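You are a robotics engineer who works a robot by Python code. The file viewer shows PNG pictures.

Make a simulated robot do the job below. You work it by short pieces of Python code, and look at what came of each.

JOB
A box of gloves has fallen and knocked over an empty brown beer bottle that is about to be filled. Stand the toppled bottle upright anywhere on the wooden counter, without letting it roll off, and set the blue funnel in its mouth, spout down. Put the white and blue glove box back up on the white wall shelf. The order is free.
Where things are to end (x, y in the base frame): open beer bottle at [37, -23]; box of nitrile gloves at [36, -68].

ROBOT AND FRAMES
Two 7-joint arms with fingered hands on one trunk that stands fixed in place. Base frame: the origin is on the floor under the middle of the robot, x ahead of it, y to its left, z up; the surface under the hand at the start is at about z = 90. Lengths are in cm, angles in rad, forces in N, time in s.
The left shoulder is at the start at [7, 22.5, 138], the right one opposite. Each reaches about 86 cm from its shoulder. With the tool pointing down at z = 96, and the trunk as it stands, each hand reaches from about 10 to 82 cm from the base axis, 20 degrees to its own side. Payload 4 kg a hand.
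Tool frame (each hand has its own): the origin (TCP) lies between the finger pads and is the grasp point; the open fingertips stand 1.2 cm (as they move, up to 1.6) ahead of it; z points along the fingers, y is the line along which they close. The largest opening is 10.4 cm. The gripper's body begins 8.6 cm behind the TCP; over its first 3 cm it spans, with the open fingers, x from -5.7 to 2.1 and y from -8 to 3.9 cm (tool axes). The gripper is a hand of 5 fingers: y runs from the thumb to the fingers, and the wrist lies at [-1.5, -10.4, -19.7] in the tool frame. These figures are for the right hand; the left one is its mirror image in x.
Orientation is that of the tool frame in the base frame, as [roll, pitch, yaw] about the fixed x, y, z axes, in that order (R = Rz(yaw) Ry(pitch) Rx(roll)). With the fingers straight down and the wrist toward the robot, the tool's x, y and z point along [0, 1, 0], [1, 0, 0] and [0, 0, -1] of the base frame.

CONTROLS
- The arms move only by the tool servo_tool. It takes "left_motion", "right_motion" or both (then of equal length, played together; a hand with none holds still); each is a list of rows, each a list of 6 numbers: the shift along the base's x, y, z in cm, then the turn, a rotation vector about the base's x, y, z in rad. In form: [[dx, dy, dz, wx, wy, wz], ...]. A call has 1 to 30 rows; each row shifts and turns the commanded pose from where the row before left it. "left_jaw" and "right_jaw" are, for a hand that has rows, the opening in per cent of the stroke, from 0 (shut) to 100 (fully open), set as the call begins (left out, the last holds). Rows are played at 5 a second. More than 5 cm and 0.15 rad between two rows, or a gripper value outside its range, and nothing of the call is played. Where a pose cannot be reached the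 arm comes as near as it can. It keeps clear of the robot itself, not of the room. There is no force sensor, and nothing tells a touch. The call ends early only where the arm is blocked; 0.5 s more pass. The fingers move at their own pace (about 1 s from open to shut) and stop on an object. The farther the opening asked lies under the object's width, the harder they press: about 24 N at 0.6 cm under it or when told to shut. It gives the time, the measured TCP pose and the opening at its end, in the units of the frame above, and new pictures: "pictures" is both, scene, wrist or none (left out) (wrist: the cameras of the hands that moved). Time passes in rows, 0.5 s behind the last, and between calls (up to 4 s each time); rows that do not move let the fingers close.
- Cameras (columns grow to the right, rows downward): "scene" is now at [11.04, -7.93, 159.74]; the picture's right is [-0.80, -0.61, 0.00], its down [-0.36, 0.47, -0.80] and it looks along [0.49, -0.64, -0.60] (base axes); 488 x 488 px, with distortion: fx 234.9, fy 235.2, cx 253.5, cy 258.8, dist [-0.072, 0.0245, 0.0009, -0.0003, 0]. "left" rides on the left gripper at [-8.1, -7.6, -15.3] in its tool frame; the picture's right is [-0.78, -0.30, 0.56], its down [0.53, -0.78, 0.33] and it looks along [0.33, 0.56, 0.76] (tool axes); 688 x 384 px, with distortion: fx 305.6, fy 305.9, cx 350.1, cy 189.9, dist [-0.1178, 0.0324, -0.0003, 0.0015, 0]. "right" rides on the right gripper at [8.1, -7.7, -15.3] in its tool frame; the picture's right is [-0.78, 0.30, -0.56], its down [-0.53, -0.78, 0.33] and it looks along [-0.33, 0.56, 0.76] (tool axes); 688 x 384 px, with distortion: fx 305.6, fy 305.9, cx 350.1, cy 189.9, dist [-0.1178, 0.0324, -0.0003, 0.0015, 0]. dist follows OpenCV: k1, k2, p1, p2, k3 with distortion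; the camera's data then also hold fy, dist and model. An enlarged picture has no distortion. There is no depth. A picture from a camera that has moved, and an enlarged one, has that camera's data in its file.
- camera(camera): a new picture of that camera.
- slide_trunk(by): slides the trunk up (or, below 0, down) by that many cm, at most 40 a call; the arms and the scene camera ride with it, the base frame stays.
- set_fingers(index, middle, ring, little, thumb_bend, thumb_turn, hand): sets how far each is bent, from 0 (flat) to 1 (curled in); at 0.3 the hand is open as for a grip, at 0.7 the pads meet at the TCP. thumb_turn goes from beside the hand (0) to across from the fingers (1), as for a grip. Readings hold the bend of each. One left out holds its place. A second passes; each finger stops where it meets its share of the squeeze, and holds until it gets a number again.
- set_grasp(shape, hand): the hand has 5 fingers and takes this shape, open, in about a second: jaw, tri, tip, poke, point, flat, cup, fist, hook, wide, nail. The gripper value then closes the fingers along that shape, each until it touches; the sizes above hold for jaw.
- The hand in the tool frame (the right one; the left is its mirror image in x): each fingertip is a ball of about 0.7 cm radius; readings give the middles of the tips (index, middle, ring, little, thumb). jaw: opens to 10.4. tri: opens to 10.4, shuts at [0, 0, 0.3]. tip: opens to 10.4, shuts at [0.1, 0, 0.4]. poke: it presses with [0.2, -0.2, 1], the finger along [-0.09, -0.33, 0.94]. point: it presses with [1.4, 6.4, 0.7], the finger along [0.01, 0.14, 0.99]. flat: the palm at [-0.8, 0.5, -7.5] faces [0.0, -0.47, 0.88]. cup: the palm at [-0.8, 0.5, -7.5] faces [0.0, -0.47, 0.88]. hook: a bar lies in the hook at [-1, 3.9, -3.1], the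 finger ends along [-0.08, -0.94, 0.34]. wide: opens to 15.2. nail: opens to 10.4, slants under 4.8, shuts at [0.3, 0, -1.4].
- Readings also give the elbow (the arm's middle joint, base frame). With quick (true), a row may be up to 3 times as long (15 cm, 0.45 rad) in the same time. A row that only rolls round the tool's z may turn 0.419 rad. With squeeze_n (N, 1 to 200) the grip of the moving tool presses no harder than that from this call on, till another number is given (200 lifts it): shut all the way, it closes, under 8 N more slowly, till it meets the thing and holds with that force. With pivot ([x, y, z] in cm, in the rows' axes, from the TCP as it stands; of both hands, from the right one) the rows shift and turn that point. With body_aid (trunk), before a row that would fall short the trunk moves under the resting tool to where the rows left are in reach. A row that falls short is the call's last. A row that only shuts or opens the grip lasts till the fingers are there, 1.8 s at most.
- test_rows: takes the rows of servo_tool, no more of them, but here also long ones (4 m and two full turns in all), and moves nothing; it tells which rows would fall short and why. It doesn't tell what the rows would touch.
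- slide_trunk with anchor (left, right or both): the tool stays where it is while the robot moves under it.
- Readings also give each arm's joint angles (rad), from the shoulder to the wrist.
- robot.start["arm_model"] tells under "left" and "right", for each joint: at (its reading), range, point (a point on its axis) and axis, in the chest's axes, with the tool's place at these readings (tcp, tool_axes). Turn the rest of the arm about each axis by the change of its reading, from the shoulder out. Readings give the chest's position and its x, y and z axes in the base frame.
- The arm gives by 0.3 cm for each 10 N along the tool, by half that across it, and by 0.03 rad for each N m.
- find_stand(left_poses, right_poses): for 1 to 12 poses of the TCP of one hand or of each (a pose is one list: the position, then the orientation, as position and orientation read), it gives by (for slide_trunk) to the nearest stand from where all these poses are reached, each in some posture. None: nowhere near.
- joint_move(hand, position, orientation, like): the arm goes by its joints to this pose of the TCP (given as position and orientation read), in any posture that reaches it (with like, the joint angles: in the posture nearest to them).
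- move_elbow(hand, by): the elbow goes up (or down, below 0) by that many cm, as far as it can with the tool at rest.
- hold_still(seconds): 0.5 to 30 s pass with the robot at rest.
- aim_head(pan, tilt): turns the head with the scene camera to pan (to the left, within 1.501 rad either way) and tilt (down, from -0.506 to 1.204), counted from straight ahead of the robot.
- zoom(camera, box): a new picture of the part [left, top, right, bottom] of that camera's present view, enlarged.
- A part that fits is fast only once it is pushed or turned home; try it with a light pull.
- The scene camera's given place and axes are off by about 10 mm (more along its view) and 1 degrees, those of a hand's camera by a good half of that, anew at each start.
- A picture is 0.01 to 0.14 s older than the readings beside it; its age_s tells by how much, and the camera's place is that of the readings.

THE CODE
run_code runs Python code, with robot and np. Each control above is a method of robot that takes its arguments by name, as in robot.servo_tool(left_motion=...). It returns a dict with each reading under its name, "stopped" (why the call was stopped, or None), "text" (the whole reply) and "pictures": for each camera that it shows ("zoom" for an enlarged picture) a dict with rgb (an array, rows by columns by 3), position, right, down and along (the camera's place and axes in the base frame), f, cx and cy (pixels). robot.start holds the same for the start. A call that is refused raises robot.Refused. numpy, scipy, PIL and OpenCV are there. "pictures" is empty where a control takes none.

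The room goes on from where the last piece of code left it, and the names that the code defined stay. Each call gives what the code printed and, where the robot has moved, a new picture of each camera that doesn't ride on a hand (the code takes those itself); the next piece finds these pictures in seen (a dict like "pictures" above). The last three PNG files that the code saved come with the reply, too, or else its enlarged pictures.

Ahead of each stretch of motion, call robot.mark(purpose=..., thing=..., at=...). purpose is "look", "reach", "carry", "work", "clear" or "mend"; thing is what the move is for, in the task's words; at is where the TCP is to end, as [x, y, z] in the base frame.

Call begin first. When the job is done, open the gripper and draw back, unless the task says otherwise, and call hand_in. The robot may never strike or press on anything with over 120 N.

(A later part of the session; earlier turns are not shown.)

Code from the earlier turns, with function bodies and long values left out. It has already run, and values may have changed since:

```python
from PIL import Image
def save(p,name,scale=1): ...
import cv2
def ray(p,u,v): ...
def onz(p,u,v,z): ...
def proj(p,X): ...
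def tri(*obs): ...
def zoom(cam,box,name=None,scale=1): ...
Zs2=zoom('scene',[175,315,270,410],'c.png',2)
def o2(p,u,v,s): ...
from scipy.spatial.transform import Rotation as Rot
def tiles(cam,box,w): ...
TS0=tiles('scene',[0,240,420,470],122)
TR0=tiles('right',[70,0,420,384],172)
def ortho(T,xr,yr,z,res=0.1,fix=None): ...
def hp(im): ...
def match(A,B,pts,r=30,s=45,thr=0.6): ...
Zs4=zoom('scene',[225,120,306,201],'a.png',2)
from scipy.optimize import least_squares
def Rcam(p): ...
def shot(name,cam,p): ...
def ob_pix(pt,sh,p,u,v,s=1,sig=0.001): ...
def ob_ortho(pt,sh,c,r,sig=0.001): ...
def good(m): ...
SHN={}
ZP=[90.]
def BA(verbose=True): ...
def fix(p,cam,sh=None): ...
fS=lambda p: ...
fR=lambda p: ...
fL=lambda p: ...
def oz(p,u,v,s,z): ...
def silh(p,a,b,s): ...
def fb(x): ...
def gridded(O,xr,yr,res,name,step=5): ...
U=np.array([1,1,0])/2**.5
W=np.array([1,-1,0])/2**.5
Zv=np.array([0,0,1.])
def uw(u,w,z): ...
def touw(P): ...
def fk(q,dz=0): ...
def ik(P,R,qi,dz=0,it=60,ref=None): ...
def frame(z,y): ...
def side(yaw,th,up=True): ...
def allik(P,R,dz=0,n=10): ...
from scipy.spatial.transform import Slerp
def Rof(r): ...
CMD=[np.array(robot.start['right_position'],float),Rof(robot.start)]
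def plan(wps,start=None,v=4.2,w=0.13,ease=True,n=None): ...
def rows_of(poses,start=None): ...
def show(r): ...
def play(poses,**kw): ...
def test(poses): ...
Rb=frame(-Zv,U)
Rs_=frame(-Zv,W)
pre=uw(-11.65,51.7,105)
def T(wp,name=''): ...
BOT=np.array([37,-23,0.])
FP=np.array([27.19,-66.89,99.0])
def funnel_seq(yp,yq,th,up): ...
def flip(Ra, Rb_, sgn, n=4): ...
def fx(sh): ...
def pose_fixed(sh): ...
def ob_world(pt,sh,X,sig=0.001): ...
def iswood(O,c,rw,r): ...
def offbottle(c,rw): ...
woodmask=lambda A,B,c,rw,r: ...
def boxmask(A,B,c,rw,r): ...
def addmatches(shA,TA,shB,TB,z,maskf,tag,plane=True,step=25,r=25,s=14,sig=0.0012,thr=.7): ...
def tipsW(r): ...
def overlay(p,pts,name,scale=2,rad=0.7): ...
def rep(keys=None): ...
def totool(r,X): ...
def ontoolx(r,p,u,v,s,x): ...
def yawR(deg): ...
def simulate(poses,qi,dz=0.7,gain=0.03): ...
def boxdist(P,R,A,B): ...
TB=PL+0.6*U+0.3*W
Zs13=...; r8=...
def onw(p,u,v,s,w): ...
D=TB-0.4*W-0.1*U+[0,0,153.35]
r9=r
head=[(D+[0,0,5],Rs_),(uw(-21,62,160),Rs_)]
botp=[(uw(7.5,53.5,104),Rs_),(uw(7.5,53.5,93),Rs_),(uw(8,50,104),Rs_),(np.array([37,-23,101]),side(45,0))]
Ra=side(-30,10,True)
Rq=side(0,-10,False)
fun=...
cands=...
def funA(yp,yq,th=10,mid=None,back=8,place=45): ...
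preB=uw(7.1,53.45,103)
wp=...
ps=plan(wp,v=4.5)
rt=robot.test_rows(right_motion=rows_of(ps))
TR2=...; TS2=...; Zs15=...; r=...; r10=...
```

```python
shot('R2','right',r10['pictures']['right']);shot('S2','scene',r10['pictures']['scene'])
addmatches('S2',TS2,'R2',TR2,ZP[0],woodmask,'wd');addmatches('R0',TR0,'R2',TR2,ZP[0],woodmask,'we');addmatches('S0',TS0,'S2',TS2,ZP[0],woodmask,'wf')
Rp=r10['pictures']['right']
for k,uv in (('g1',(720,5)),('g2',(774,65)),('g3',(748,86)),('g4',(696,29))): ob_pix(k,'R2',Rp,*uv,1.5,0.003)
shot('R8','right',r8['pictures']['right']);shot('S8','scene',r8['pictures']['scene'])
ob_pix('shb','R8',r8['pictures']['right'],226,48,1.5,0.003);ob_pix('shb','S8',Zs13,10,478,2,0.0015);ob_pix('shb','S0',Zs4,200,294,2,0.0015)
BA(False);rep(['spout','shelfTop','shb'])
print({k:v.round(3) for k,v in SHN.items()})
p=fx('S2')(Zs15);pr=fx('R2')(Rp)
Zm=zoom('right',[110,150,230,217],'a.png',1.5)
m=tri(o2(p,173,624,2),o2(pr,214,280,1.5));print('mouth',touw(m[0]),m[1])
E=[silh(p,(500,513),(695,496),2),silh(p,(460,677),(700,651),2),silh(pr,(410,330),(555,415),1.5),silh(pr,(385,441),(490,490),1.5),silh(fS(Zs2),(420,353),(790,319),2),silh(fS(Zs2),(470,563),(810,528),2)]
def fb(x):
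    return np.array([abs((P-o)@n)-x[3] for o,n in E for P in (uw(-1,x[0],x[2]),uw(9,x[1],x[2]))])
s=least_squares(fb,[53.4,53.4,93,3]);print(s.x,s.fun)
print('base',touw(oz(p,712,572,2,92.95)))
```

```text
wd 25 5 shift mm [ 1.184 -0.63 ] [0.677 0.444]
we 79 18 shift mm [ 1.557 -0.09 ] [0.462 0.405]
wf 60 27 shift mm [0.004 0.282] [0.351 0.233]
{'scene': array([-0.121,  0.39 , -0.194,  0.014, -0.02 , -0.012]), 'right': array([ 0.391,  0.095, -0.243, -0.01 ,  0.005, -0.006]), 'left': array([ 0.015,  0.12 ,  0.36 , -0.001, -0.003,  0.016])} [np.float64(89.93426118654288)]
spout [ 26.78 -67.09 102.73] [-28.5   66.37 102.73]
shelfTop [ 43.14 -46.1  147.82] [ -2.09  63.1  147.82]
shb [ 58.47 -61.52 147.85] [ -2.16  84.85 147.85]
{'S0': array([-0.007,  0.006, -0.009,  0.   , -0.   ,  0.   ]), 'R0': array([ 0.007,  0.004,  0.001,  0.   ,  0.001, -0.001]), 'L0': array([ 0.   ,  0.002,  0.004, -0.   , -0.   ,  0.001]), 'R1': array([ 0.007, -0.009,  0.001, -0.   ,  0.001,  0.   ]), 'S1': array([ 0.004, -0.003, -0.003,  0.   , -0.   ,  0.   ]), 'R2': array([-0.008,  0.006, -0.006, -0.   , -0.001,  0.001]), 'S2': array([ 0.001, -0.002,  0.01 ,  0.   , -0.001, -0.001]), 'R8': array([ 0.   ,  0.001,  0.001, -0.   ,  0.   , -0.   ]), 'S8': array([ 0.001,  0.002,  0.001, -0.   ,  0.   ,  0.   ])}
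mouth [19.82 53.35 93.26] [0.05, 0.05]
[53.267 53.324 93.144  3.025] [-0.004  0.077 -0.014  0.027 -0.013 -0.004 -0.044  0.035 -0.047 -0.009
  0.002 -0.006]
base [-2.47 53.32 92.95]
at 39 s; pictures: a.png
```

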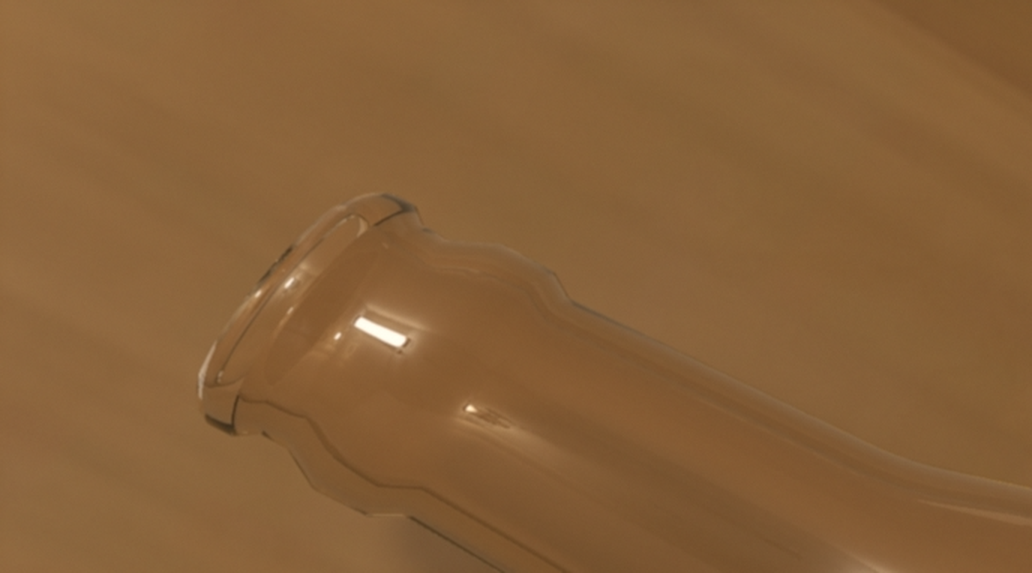

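```python
GB=uw(7.1,53.3,92.9)
def standpath(yaw,tilt=0):
    Rf=side(yaw,tilt);sl=Slerp([0,1],Rot.from_matrix([Rs_,Rf]))
    return [(GB+[0,0,3],Rs_),(uw(7.8,51.5,102),sl(.3).as_matrix()),(uw(9,46.5,103.5),sl(.7).as_matrix()),(np.array([37.2,-23.2,101.8]),Rf)]
for yaw in (30,45,60,75):
    ps=[(GB,Rs_)]+plan(standpath(yaw),start=(GB,Rs_),v=2.5,w=0.125)
    print(yaw,len(ps));T(ps,'fine')
    for yp in (-20,-10):
        T([(GB,Rs_)]+standpath(yaw)+funA(yp,5,place=yaw,back=6),f'  fun {yp}')
    sim=simulate(ps,r10['right_joint angles'])
    print('   ',sim[-1][0].round(2),sim[-1][1].round(0),round(sim[-1][3],1))
```

```text
30 17
fine -> every row is in reach
  fun -20 -> every row is in reach
  fun -10 -> every row is in reach
    [-0.43  0.83 -0.76  1.96 -1.6  -1.12  3.  ] [ -1. -46. 117.] 2.6
45 17
fine -> every row is in reach
  fun -20 -> every row is in reach
  fun -10 -> every row is in reach
    [-0.18  1.09 -1.06  1.92 -1.63 -1.11  3.  ] [  5. -51. 122.] 3.6
60 17
fine -> every row is in reach
  fun -20 -> every row is in reach
  fun -10 -> every row is in reach
    [ 0.46  1.24 -1.75  1.85 -1.71 -1.15  3.  ] [ 12. -53. 127.] 4.6
75 17
fine -> every row is in reach
  fun -20 -> every row is in reach
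  fun -10 -> every row is in reach
    [ 1.24  1.12 -2.57  1.78 -1.7  -1.28  3.  ] [ 21. -52. 132.] 5.9
at 39 s; pictures: scene
```

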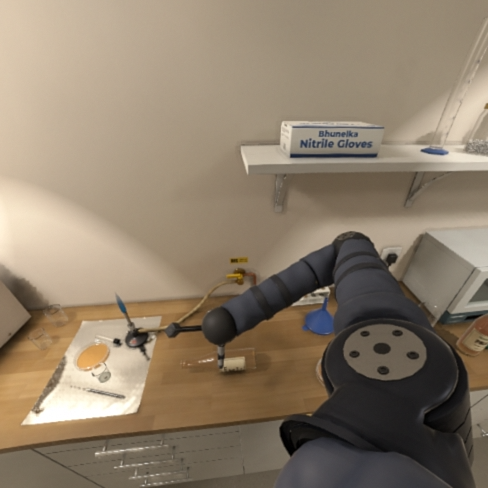

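```python
robot.mark(purpose='reach',thing='open beer bottle',at=[float(x) for x in GB])
r=play(plan([(GB,Rs_)],v=3),right_jaw=62,pictures='both');r11=r
Zs16=zoom('scene',[170,310,270,410]);p=fix(Zs16,'scene')
exp=[uw(19.85,53.3,93.15),uw(-2.45,53.3,93.1)]
overlay(p,np.r_[tipsW(r),exp],'a.png');overlay(fix(r['pictures']['right'],'right'),np.r_[tipsW(r),exp],'b.png',1.5)
```

```text
t 40.8 stopped None P [42.72, -32.49, 92.85] uw [ 7.23 53.18 92.85] err [ 0.01  0.18 -0.05] [ 0.003 -0.005 -0.003] gap 9.44
 q [0.967, 1.054, -1.754, 2.016, 0.328, -1.398, 2.138] elbow [21.47, -50.12, 127.78] chest z 138.31 bend [0.34, 0.34, 0.34, 0.33, 0.2, 0.98] tips [[0.56, 5.32, 0.35], [-1.15, 5.35, 0.38], [-2.71, 5.49, 0.02], [-4.31, 5.54, -1.82], [0.03, -5.57, 0.36]]
at 41 s; pictures: scene, a.png, b.png
```

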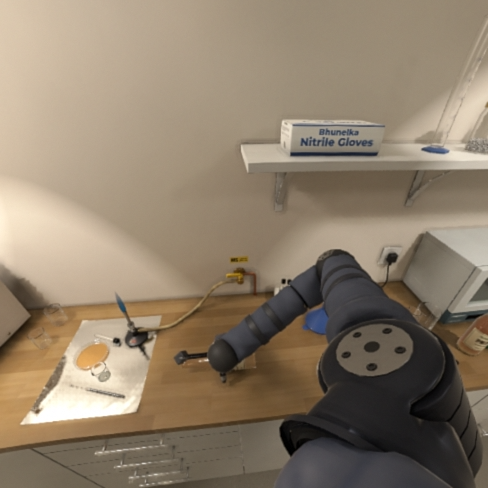

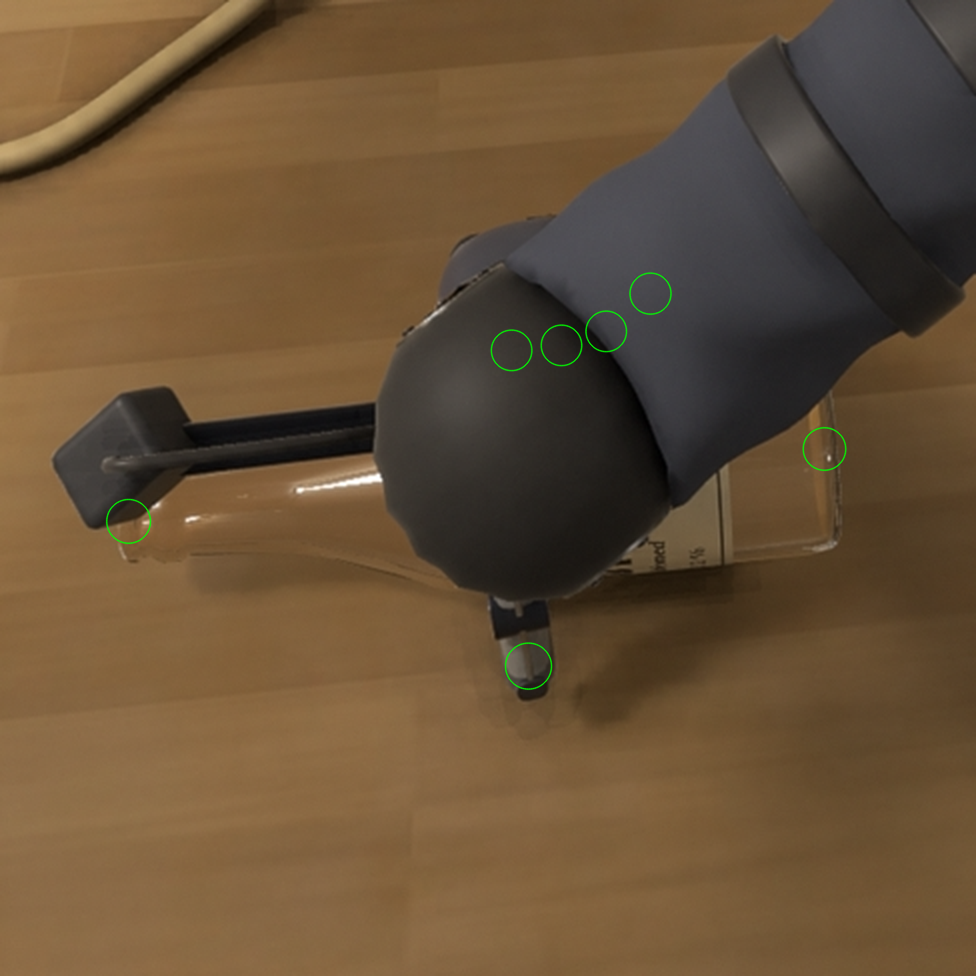

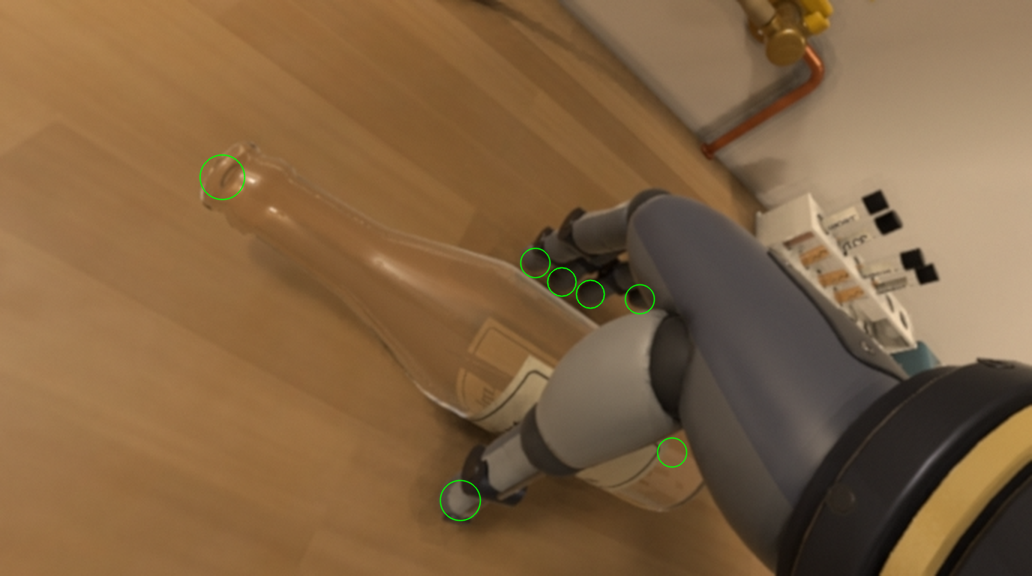

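```python
r=play([(GB,Rs_)]*8,right_jaw=0,squeeze_n=22,pictures='both');r12=r
overlay(fix(r['pictures']['right'],'right'),np.r_[tipsW(r),exp],'b.png',1.5)
ps=plan(standpath(45),v=2.5,w=0.125);test(ps)
```

```text
t 44.2 stopped None P [42.73, -32.49, 92.86] uw [ 7.24 53.19 92.86] err [ 0.02  0.18 -0.04] [ 0.002 -0.004 -0.003] gap 4.97
 q [0.967, 1.054, -1.754, 2.016, 0.326, -1.4, 2.138] elbow [21.47, -50.12, 127.78] chest z 138.31 bend [0.49, 0.51, 0.52, 0.45, 0.52, 0.99] tips [[0.46, 3.36, 0.52], [-1.22, 3.15, 0.55], [-2.82, 3.12, 0.06], [-4.23, 4.1, -1.12], [0.14, -3.46, 0.28]]
every row is in reach
right fingertips at the last pose, as now bent (base frame): [[39.9, -25.2, 102.3], [39.7, -25.0, 100.6], [39.3, -25.3, 99.0], [39.2, -26.9, 97.6], [34.9, -20.5, 102.0]]
at 44 s; pictures: scene, b.png
```

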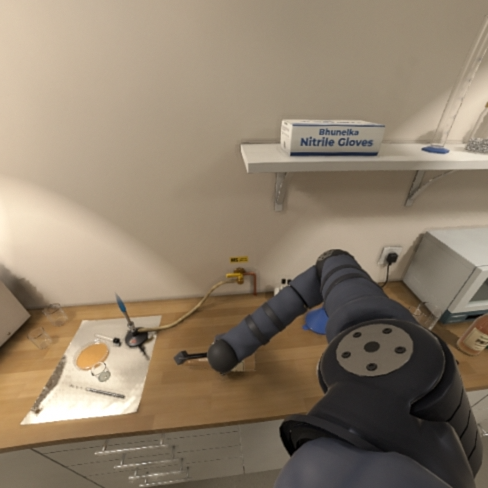

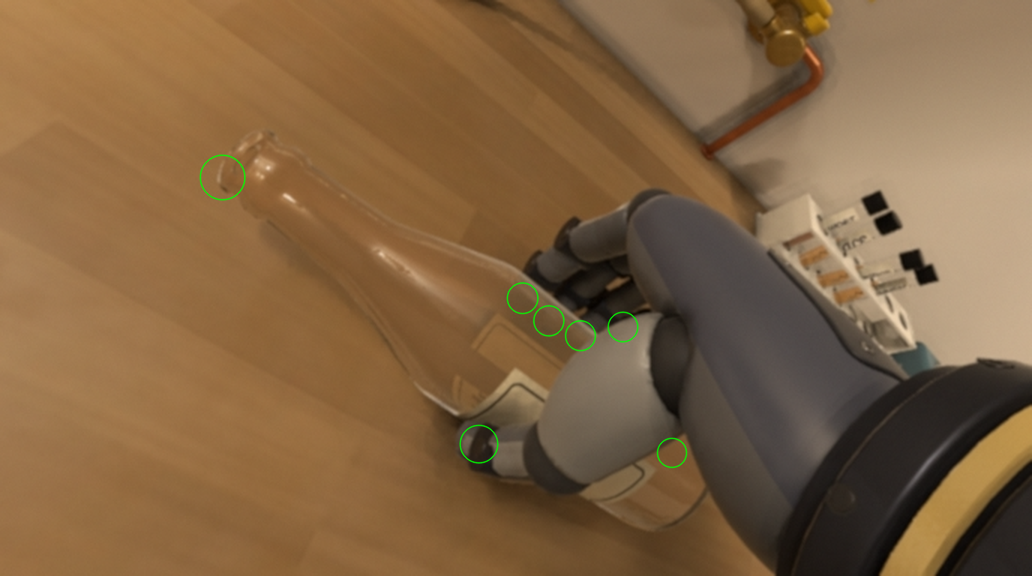

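```python
a=zoom('scene',[170,320,270,400],'a.png',2);b=zoom('right',[120,60,420,290],'b.png',1.5);c=zoom('right',[340,270,500,384],'c.png',1.5)
Za,Zb,Zc=fix(a,'scene'),fix(b,'right'),fix(c,'right')
print(b['rgb'].shape,c['rgb'].shape)
```

```text
(382, 688, 3) (382, 688, 3)
at 44 s; pictures: a.png, b.png, c.png
```

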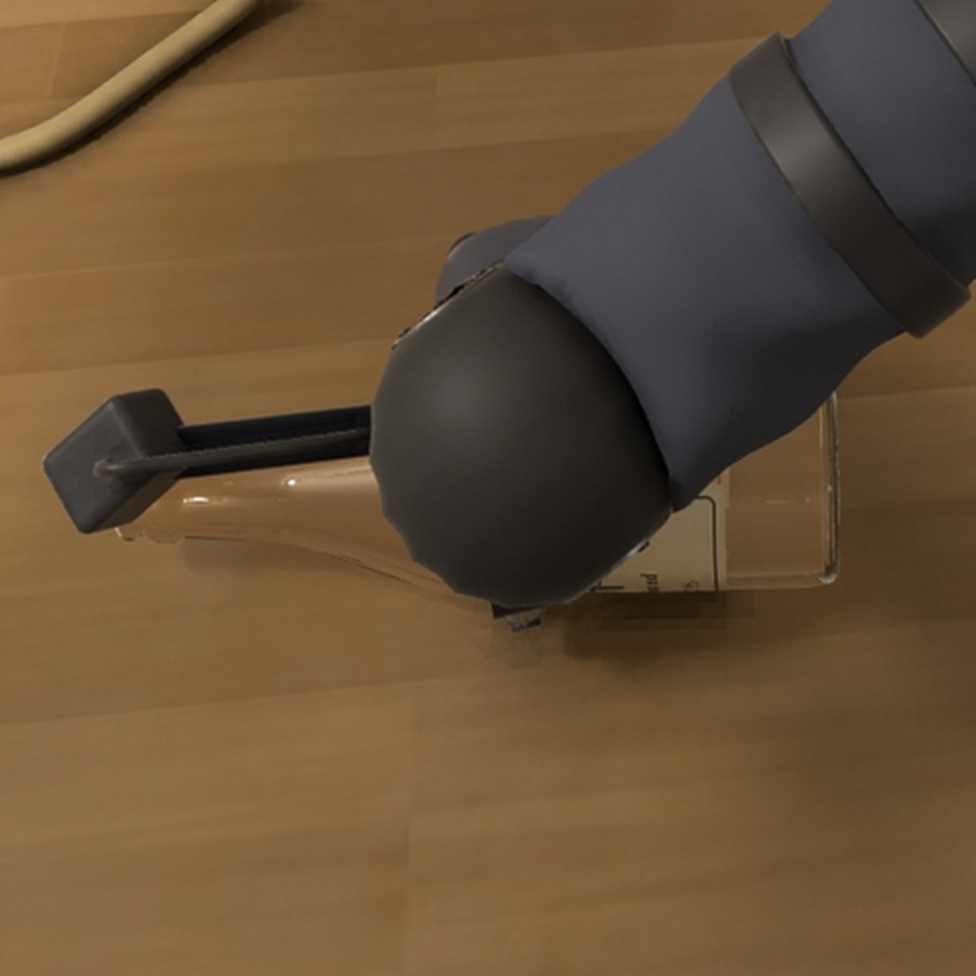

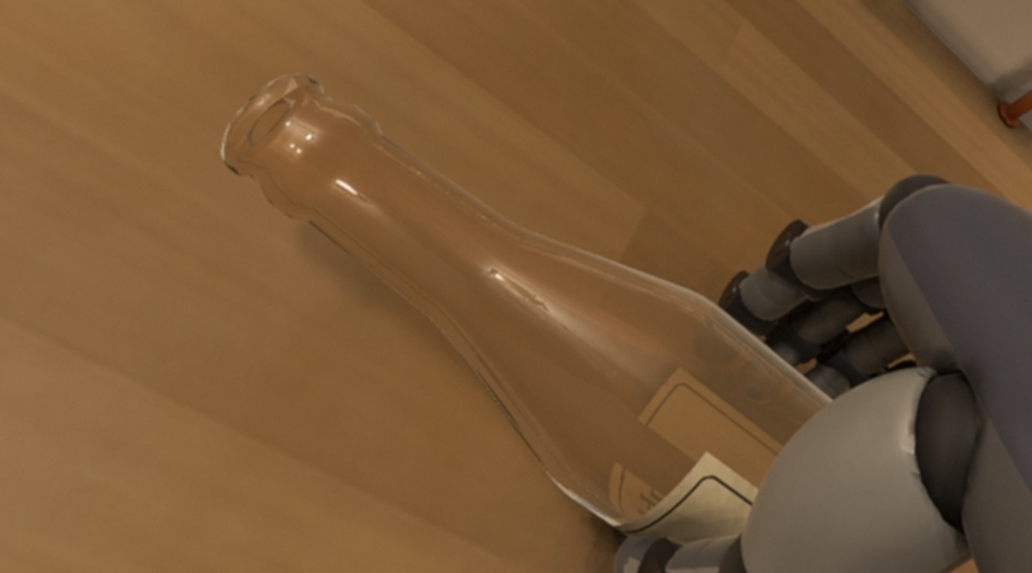

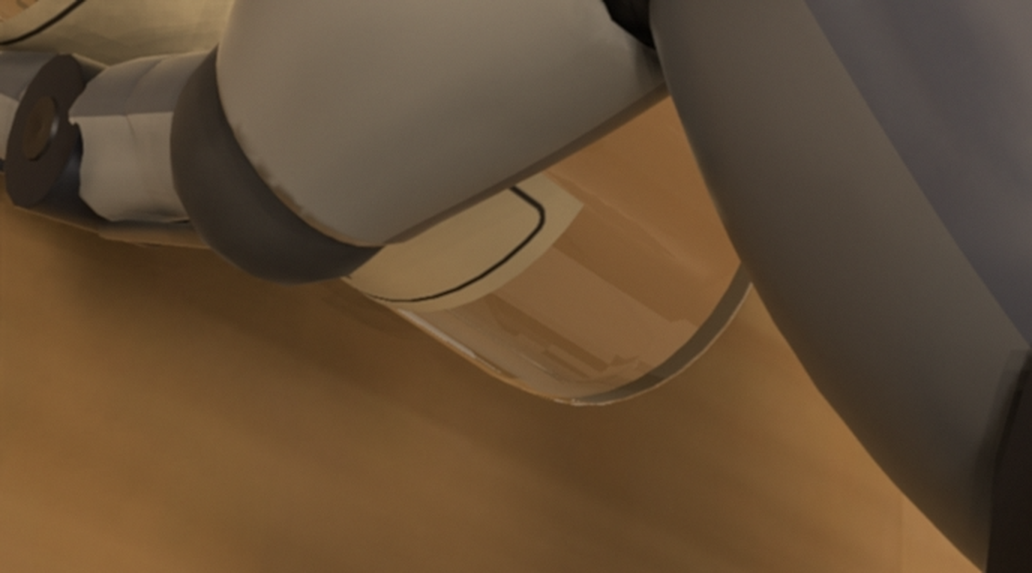

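```python
def raydist(o,d,A,B):
    a=(B-A)/np.linalg.norm(B-A);n=np.cross(d,a);return abs((o-A)@n)/np.linalg.norm(n)
def fitaxis(rays,pts,A0,B0,e1,e2):
    def f(x):
        A=A0+x[0]*e1+x[1]*e2;B=B0+x[2]*e1+x[3]*e2
        r=[raydist(o,d,A,B)-rad for (o,d),rad in rays]
        for (o,d) in pts: r+=list(np.cross(B-o,d))
        return np.array(r)
    s=least_squares(f,np.zeros(4));x=s.x
    return A0+x[0]*e1+x[1]*e2,B0+x[2]*e1+x[3]*e2,s.fun.round(2)
rr=lambda p,u,v,s:ray(*o2(p,u,v,s))
rays=[(rr(Zb,720,307,1.5),3.03),(rr(Zb,830,400,1.5),3.03),(rr(Zb,600,516,1.5),3.03),(rr(Zc,350,285,1.5),3.03),(rr(Zc,500,378,1.5),3.03),(rr(Za,600,592,2),3.03),(rr(Za,810,587,2),3.03),(rr(Za,126,541,2),1.3)]
A,B,res=fitaxis(rays,[rr(Zb,272,122,1.5)],uw(-2.45,53.3,93.1),uw(19.7,53.3,93.1),W,Zv)
print(touw(A),touw(B),res)
At,Bt=totool(r12,A),totool(r12,B);print(At,Bt,(Bt-At)/np.linalg.norm(Bt-At))
```

```text
[-2.45 52.35 92.91] [19.7  54.41 93.  ] [ 0.05 -0.02 -0.02  0.03 -0.03  0.03 -0.    0.07 -0.04 -0.04 -0.02]
[-9.693 -0.802 -0.092] [12.464  1.174 -0.088] [0.996 0.089 0.   ]
at 44 s; pictures: none, as the robot has not moved
```

```python
def upright(axis_t,Rnom):
    a=Rnom@axis_t;v=np.cross(a,Zv);ang=np.arctan2(np.linalg.norm(v),a@Zv)
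    return Rot.from_rotvec(v/np.linalg.norm(v)*ang).as_matrix()@Rnom
ax=(Bt-At)/np.linalg.norm(Bt-At)
Rf=upright(ax,side(45,0));BP=np.array([37.2,-23.2,89.95])
H=BP+[0,0,2.2]-Rf@At
sl=Slerp([0,1],Rot.from_matrix([Rs_,Rf]))
wp=[(GB+[0,0,3],Rs_),(uw(7.8,51.5,102),sl(.3).as_matrix()),(uw(9,46.5,103.5),sl(.7).as_matrix()),(H,Rf)]
ps=plan(wp,v=2.3,w=0.11);print(len(ps),H)
low=[round(float((P+R@At)[2]-3.05*np.sqrt(max(0,1-(R@ax)[2]**2))),1) for P,R in ps];print(low)
rt=robot.test_rows(right_motion=rows_of(ps));print(rt['text'][:300])
if 'every row' in rt['text']:
    robot.mark(purpose='carry',thing='open beer bottle',at=[float(x) for x in H-[0,0,2.2]])
    r=play(ps,pictures='both');r13=r
    a=zoom('scene',[120,300,280,460],'a.png',2);save(r['pictures']['right'],'b.png',1.5)
    l=zoom('left',[500,160,688,340],'c.png',1.5)
```

```text
18 [ 37.22  -23.092 101.876]
[91.2, 93.1, 93.8, 94.5, 94.9, 95.0, 94.8, 94.5, 94.2, 94.0, 93.8, 93.6, 93.4, 93.2, 92.9, 92.5, 92.3, 92.2]
every row is in reach
right fingertips at the last pose, as now bent (base frame): [[39.9, -25.1, 102.7], [39.8, -25.0, 101.0], [39.5, -25.4, 99.4], [39.4, -27.0, 98.1], [34.9, -20.4, 101.8]]
t 49.2 stopped None P [37.16, -22.99, 101.85] uw [ 10.02  42.53 101.85] err [-0.06  0.1  -0.03] [ 0.005 -0.003 -0.005] gap 4.63
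 q [-0.635, -0.126, 0.326, 1.901, -0.88, 0.618, 2.419] elbow [-10.81, -18.99, 110.56] chest z 138.24 bend [0.49, 0.51, 0.52, 0.45, 0.53, 1.0] tips [[0.56, 3.33, 0.42], [-1.1, 3.11, 0.41], [-2.82, 3.12, 0.06], [-4.23, 4.1, -1.12], [-0.05, -3.57, 0.27]]
at 49 s; pictures: scene, a.png, b.png, c.png
```

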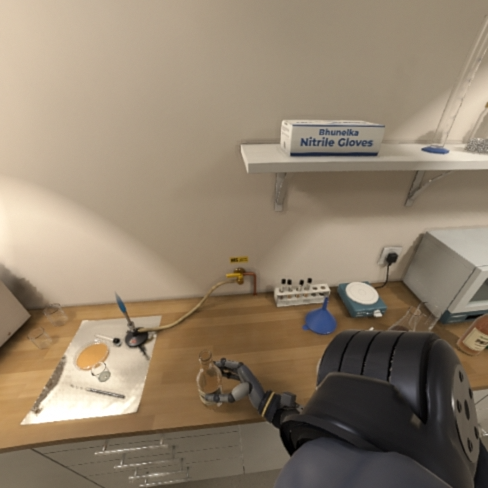

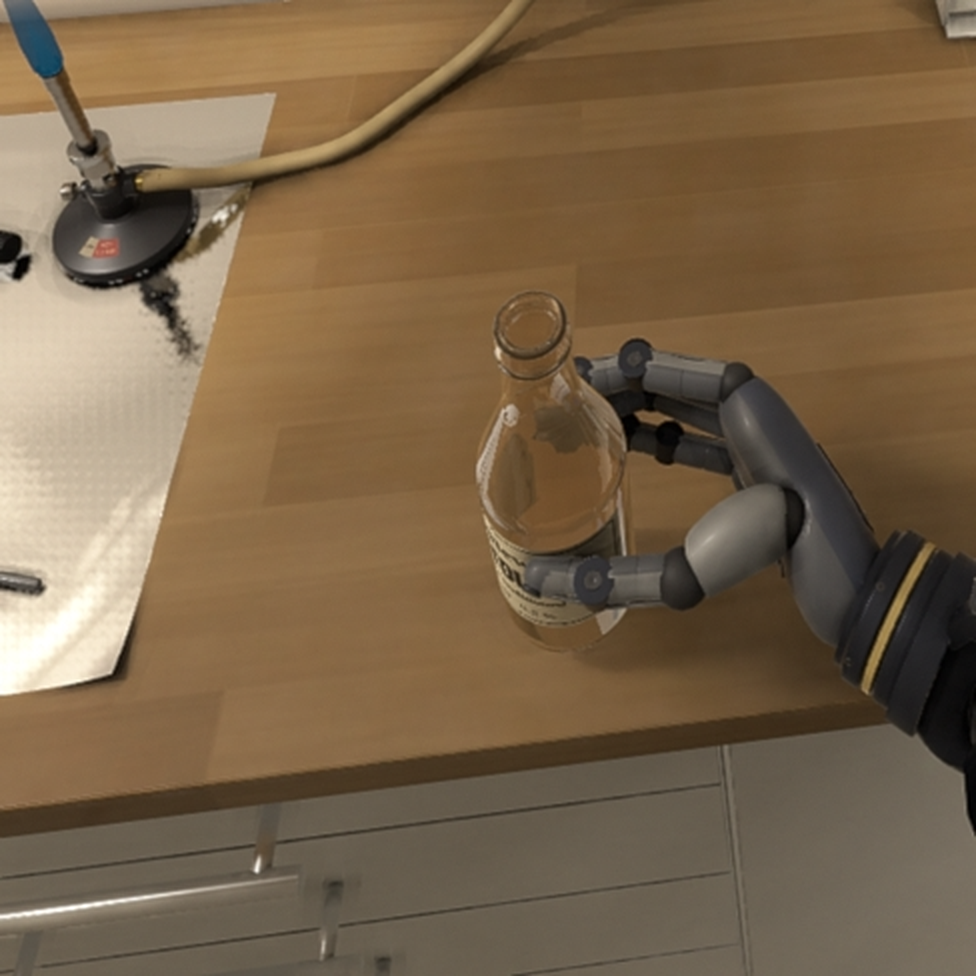

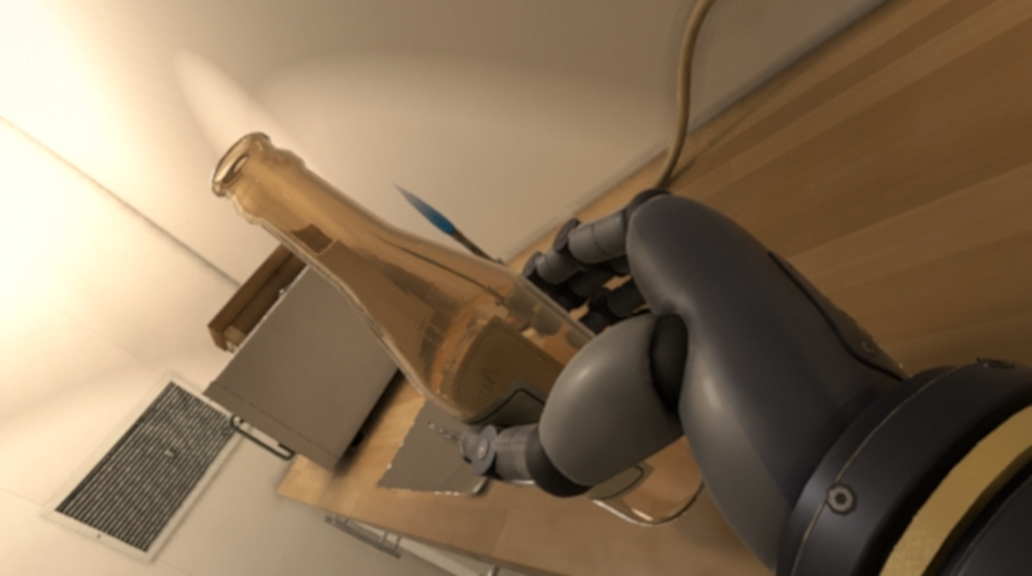

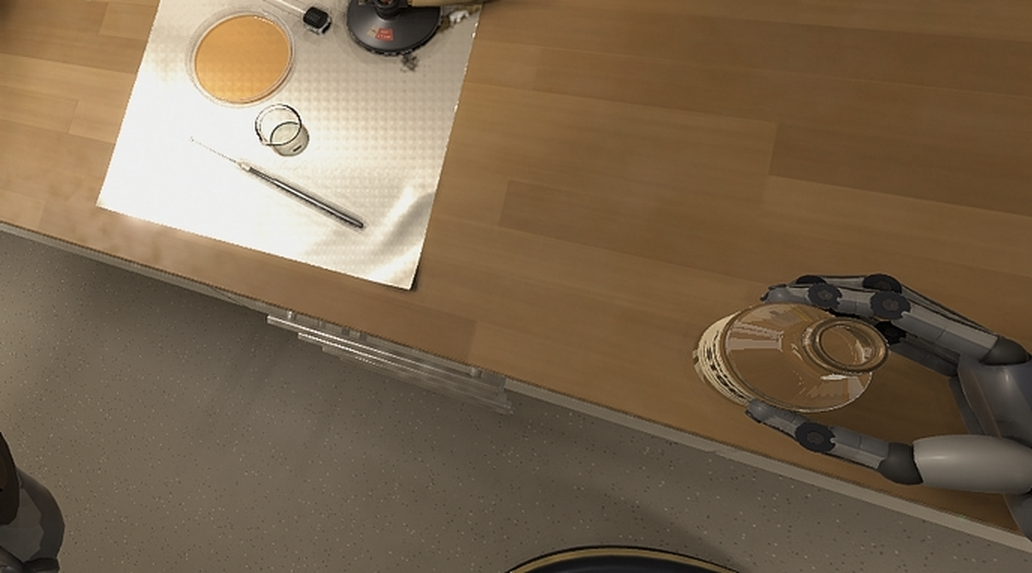

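```python
Za,Zl=fix(a,'scene'),fix(l,'left');pr=fix(r13['pictures']['right'],'right')
m=tri(o2(Za,531,324,2),o2(Zl,848,344,1.5),o2(pr,239,164,1.5));print('mouth',m,touw(m[0]))
def circ(C,ax_,rad,n=60):
    e1=np.cross(ax_,[1,0,0]);e1/=np.linalg.norm(e1);e2=np.cross(ax_,e1);t=np.linspace(0,2*np.pi,n)
    return C+rad*(np.outer(np.cos(t),e1)+np.outer(np.sin(t),e2))
def drawc(p,curves,name,scale=2):
    im=np.array(Image.fromarray(p['rgb']).resize((int(p['rgb'].shape[1]*scale),int(p['rgb'].shape[0]*scale)),Image.LANCZOS))
    for c in curves:
        uv=(proj(p,c)+.5)*scale-.5
        for q in np.atleast_2d(uv): cv2.circle(im,(int(round(q[0]*8)),int(round(q[1]*8))),8,(0,255,0),-1,cv2.LINE_AA,3)
    Image.fromarray(im).save(name)
R13=Rof(r13);P13=np.array(r13['right_position']);A=P13+R13@At;B=P13+R13@Bt;print(A,B)
a_=(B-A)/np.linalg.norm(B-A)
cur=[circ(A+a_*.3,a_,3.03),circ(A+a_*12,a_,3.03),circ(B,a_,1.3,24)]
drawc(fix(zoom('scene',[180,340,250,410]),'scene'),cur,'a.png');drawc(pr,cur,'b.png',1.5);drawc(fix(zoom('left',[610,240,688,300]),'left'),cur,'c.png',1.5)
```

```text
mouth (array([ 36.57, -23.07, 114.33]), [0.08, 0.14, 0.1]) [  9.55  42.17 114.33]
[ 37.172 -23.047  92.123] [ 37.098 -23.163 114.368]
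at 49 s; pictures: a.png, b.png, c.png
```

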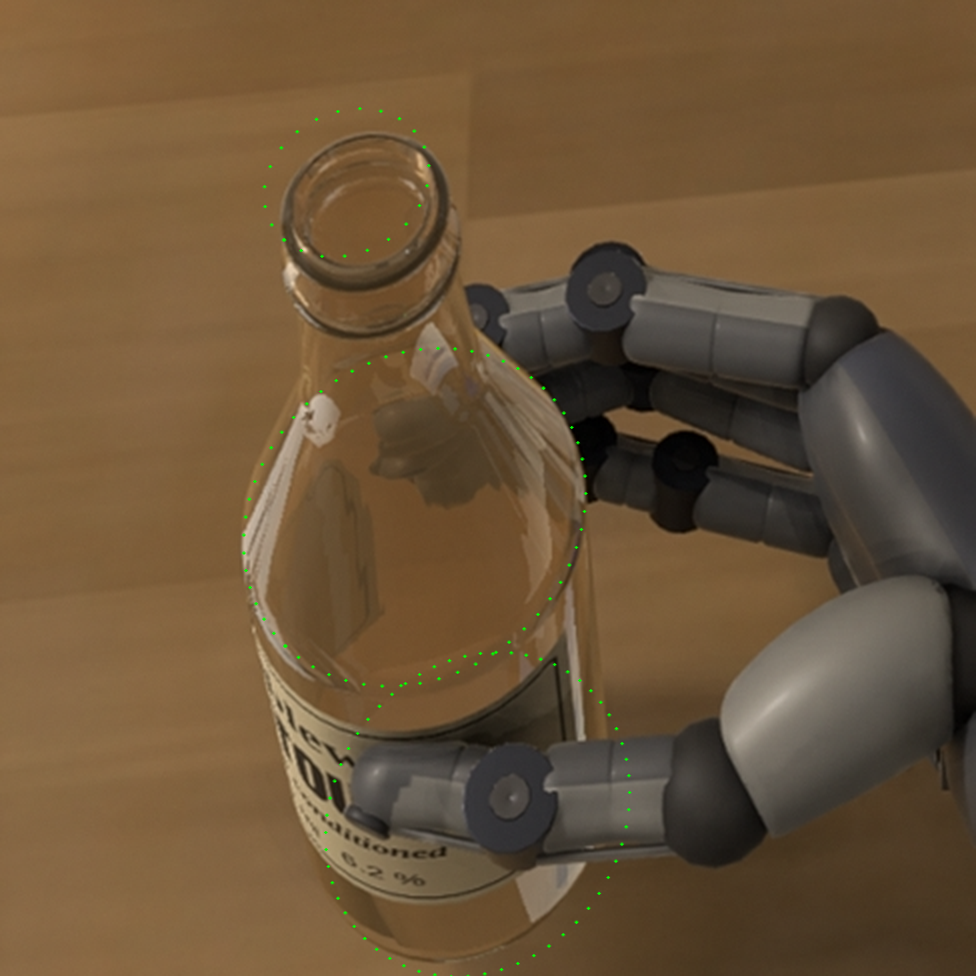

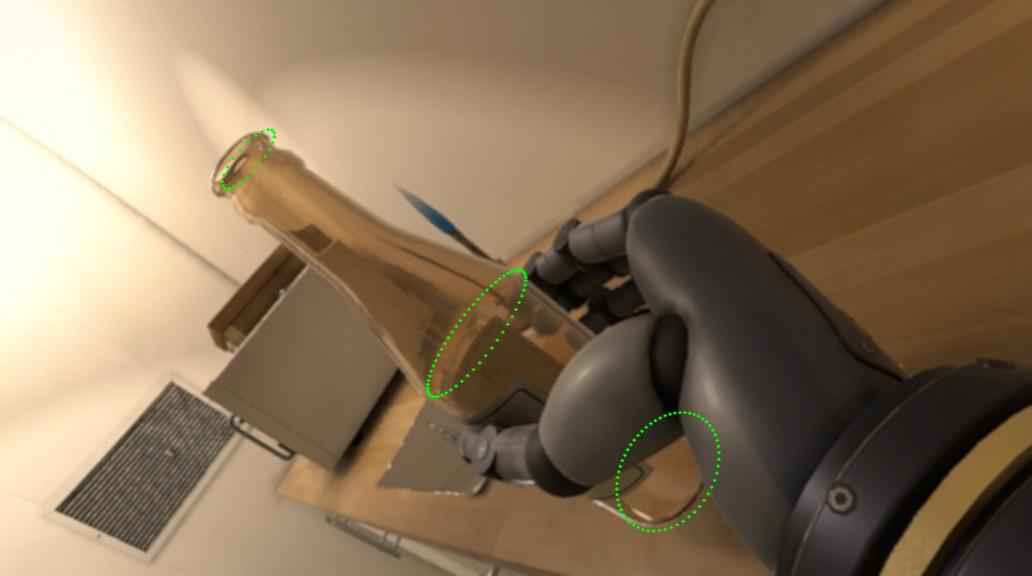

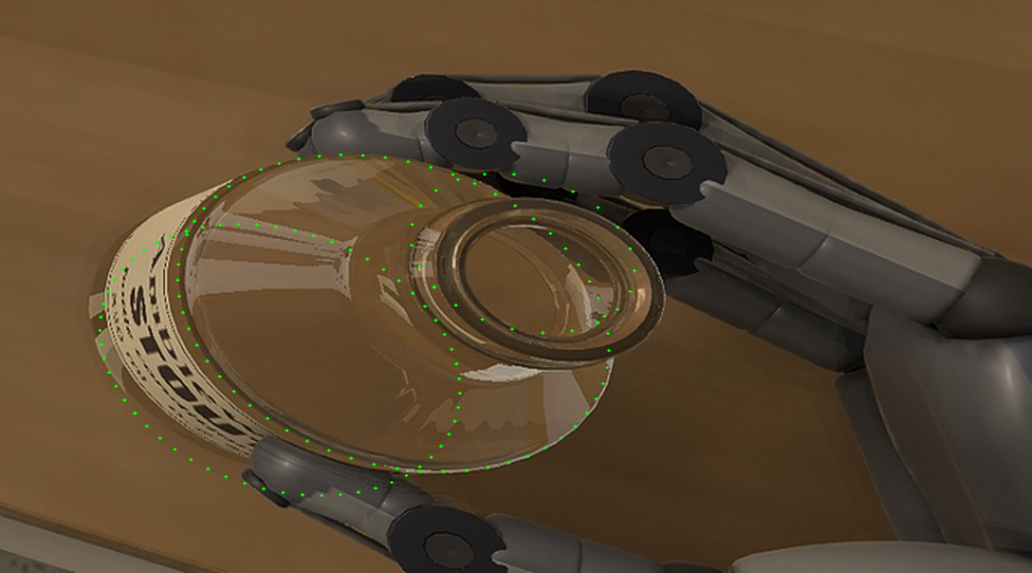

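```python
B=np.array([36.57,-23.07,114.33]);A=np.array([37.58,-23.02,92.13])
At2=totool(r13,A);ax2=R13.T@(B-A)/np.linalg.norm(B-A)
Rf2=upright(ax2,R13);Rf2c=Rf2@R13.T@CMD[1]
Pd=np.array([37.4,-23.3,89.9])-Rf2@At2
print(Pd)
sl=Slerp([0,1],Rot.from_matrix([CMD[1],Rf2c]))
robot.mark(purpose='carry',thing='open beer bottle',at=[float(x) for x in Pd])
r=play([((CMD[0]+Pd)/2+[0,0,.4],sl(.5).as_matrix()),(Pd+[0,0,.8],Rf2c),(Pd+[0,0,.35],Rf2c),(Pd+[0,0,.1],Rf2c),(Pd,Rf2c)],pictures='both');r14=r
A=np.array([37.4,-23.3,89.95]);cur=[circ(A+Zv*.3,Zv,3.03),circ(A+Zv*12,Zv,3.03),circ(A+Zv*22.25,Zv,1.3,24)]
drawc(fix(zoom('scene',[180,340,250,410]),'scene'),cur,'a.png');drawc(fix(r['pictures']['right'],'right'),cur,'b.png',1.5);drawc(fix(zoom('left',[610,240,688,300]),'left'),cur,'c.png',1.5)
```

```text
[ 37.422 -23.248  99.629]
t 50.4 stopped None P [37.5, -23.22, 99.8] uw [10.1  42.94 99.8 ] err [0.08 0.03 0.17] [ 0.001 -0.005 -0.002] gap 4.63
 q [-0.648, -0.024, 0.25, 1.857, -0.744, 0.529, 2.318] elbow [-11.32, -22.38, 110.6] chest z 138.32 bend [0.49, 0.51, 0.52, 0.45, 0.53, 0.99] tips [[0.58, 3.22, 0.53], [-1.1, 3.11, 0.41], [-2.82, 3.12, 0.06], [-4.23, 4.1, -1.12], [0.17, -3.67, 0.31]]
at 50 s; pictures: scene, a.png, b.png, c.png
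```

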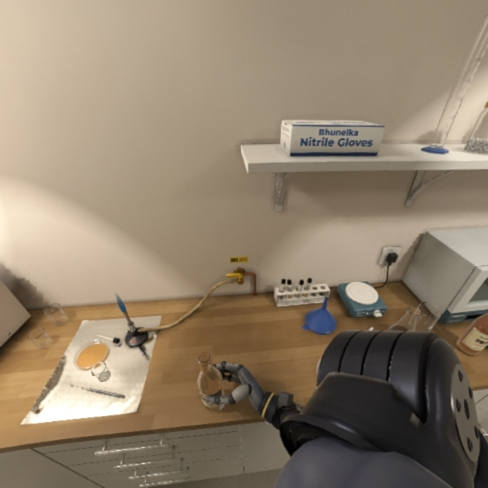

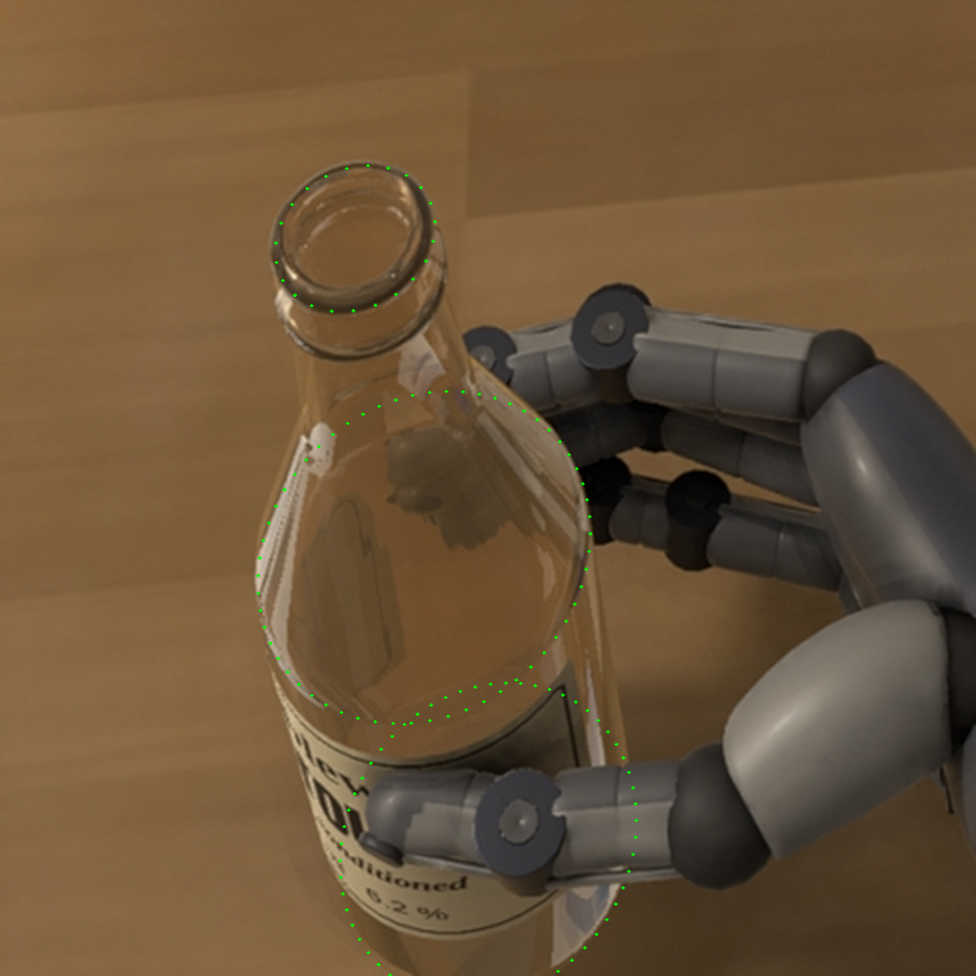

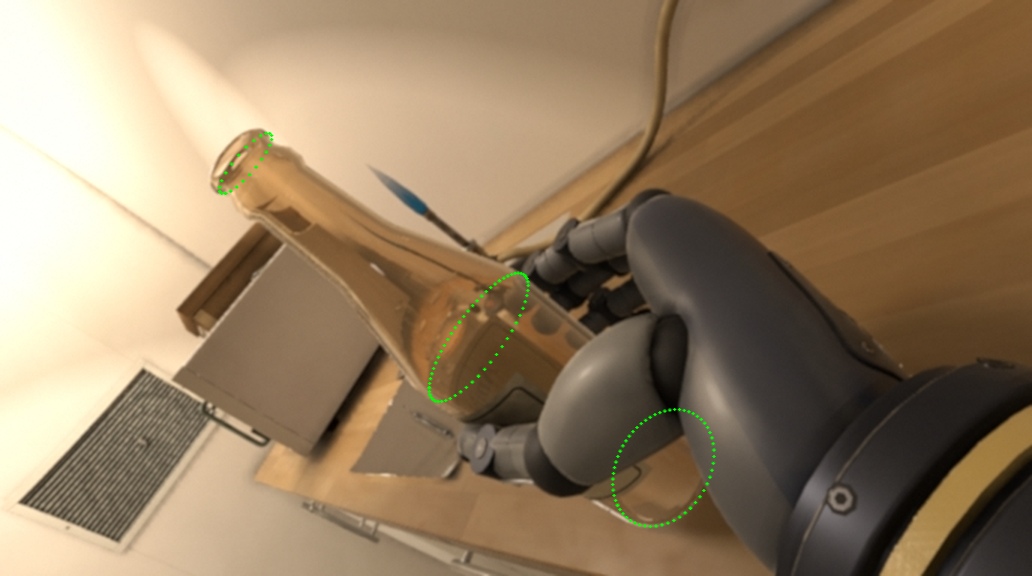

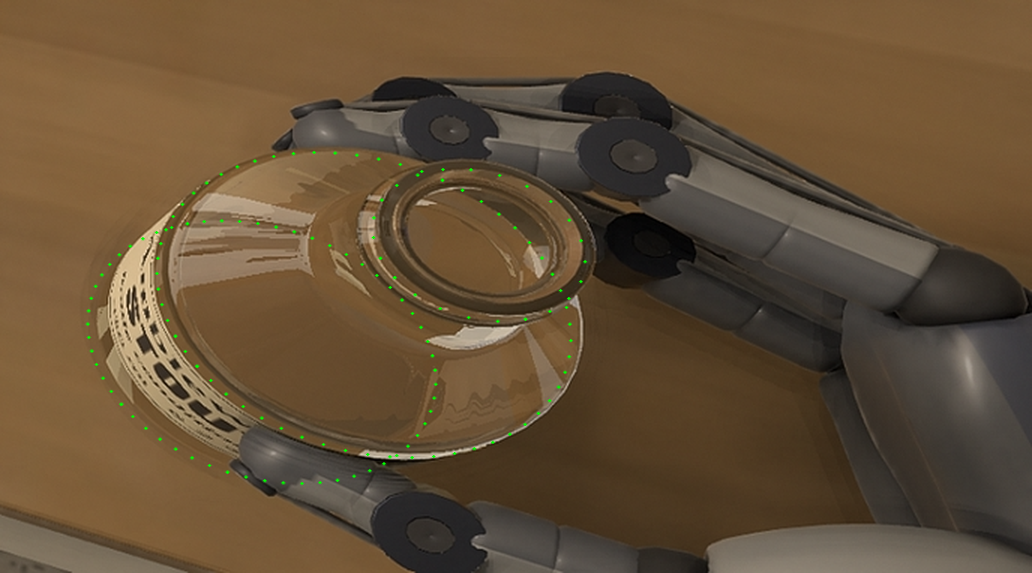

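```python
robot.mark(purpose='clear',thing='open beer bottle',at=[float(x) for x in Pd])
r=play([(Pd-[0,0,.08],Rf2c)]*2,right_jaw=66,pictures='both');r15=r
drawc(fix(zoom('scene',[180,340,250,420]),'scene'),cur,'a.png')
zoom('scene',[290,250,488,390],'b.png',2)
FP=np.array([26.78,-67.09,99.0])
for yp in (-35,-25,-15,-5):
  for yq in (-5,10,25):
    Ra=side(yp,10,True);Rq=side(yq,-10,False)
    wp=[(Pd-7*U+[0,0,1],Rf2c),(uw(-12,50,104),side(25,10)),(FP-7*Ra[:,2],Ra),(FP,Ra),(FP+[0,1,9],Ra)]+list(zip(np.linspace(FP+[0,1,9],BOT+[-1,-8,120],5)[1:],flip(Ra,Rq,-1)))+[(BOT+[0,0,119],Rq),(BOT+[0,0,113.5],Rq),(BOT+[0,0,113.5]-9*Rq[:,2],Rq)]
    T(wp,f'{yp} {yq}')
```

```text
t 52.2 stopped None P [37.27, -23.08, 99.5] uw [10.03 42.67 99.5 ] err [-0.15  0.17 -0.05] [ 0.     0.001 -0.005] gap 9.6
 q [-0.649, -0.009, 0.234, 1.848, -0.703, 0.52, 2.283] elbow [-11.44, -22.72, 110.88] chest z 138.27 bend [0.32, 0.31, 0.32, 0.33, 0.33, 0.97] tips [[0.58, 5.74, 0.38], [-1.17, 5.71, 0.42], [-2.72, 5.74, 0.0], [-4.27, 5.45, -1.79], [0.22, -5.86, 0.18]]
-35 -5 -> every row is in reach
-35 10 -> every row is in reach
-35 25 -> right hand would fall short: row 11 (row 11: joint 1 at its end (1 is at the shoulder); short by 1.5 cm and 0.0 rad; another posture of the arm reaches the last pose; with body_aid the robot looks for a place from which the rows are in reach)
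-25 -5 -> every row is in reach
-25 10 -> every row is in reach
-25 25 -> every row is in reach
-15 -5 -> every row is in reach
-15 10 -> every row is in reach
-15 25 -> every row is in reach
-5 -5 -> every row is in reach
-5 10 -> every row is in reach
-5 25 -> every row is in reach
at 52 s; pictures: scene, a.png, b.png
```

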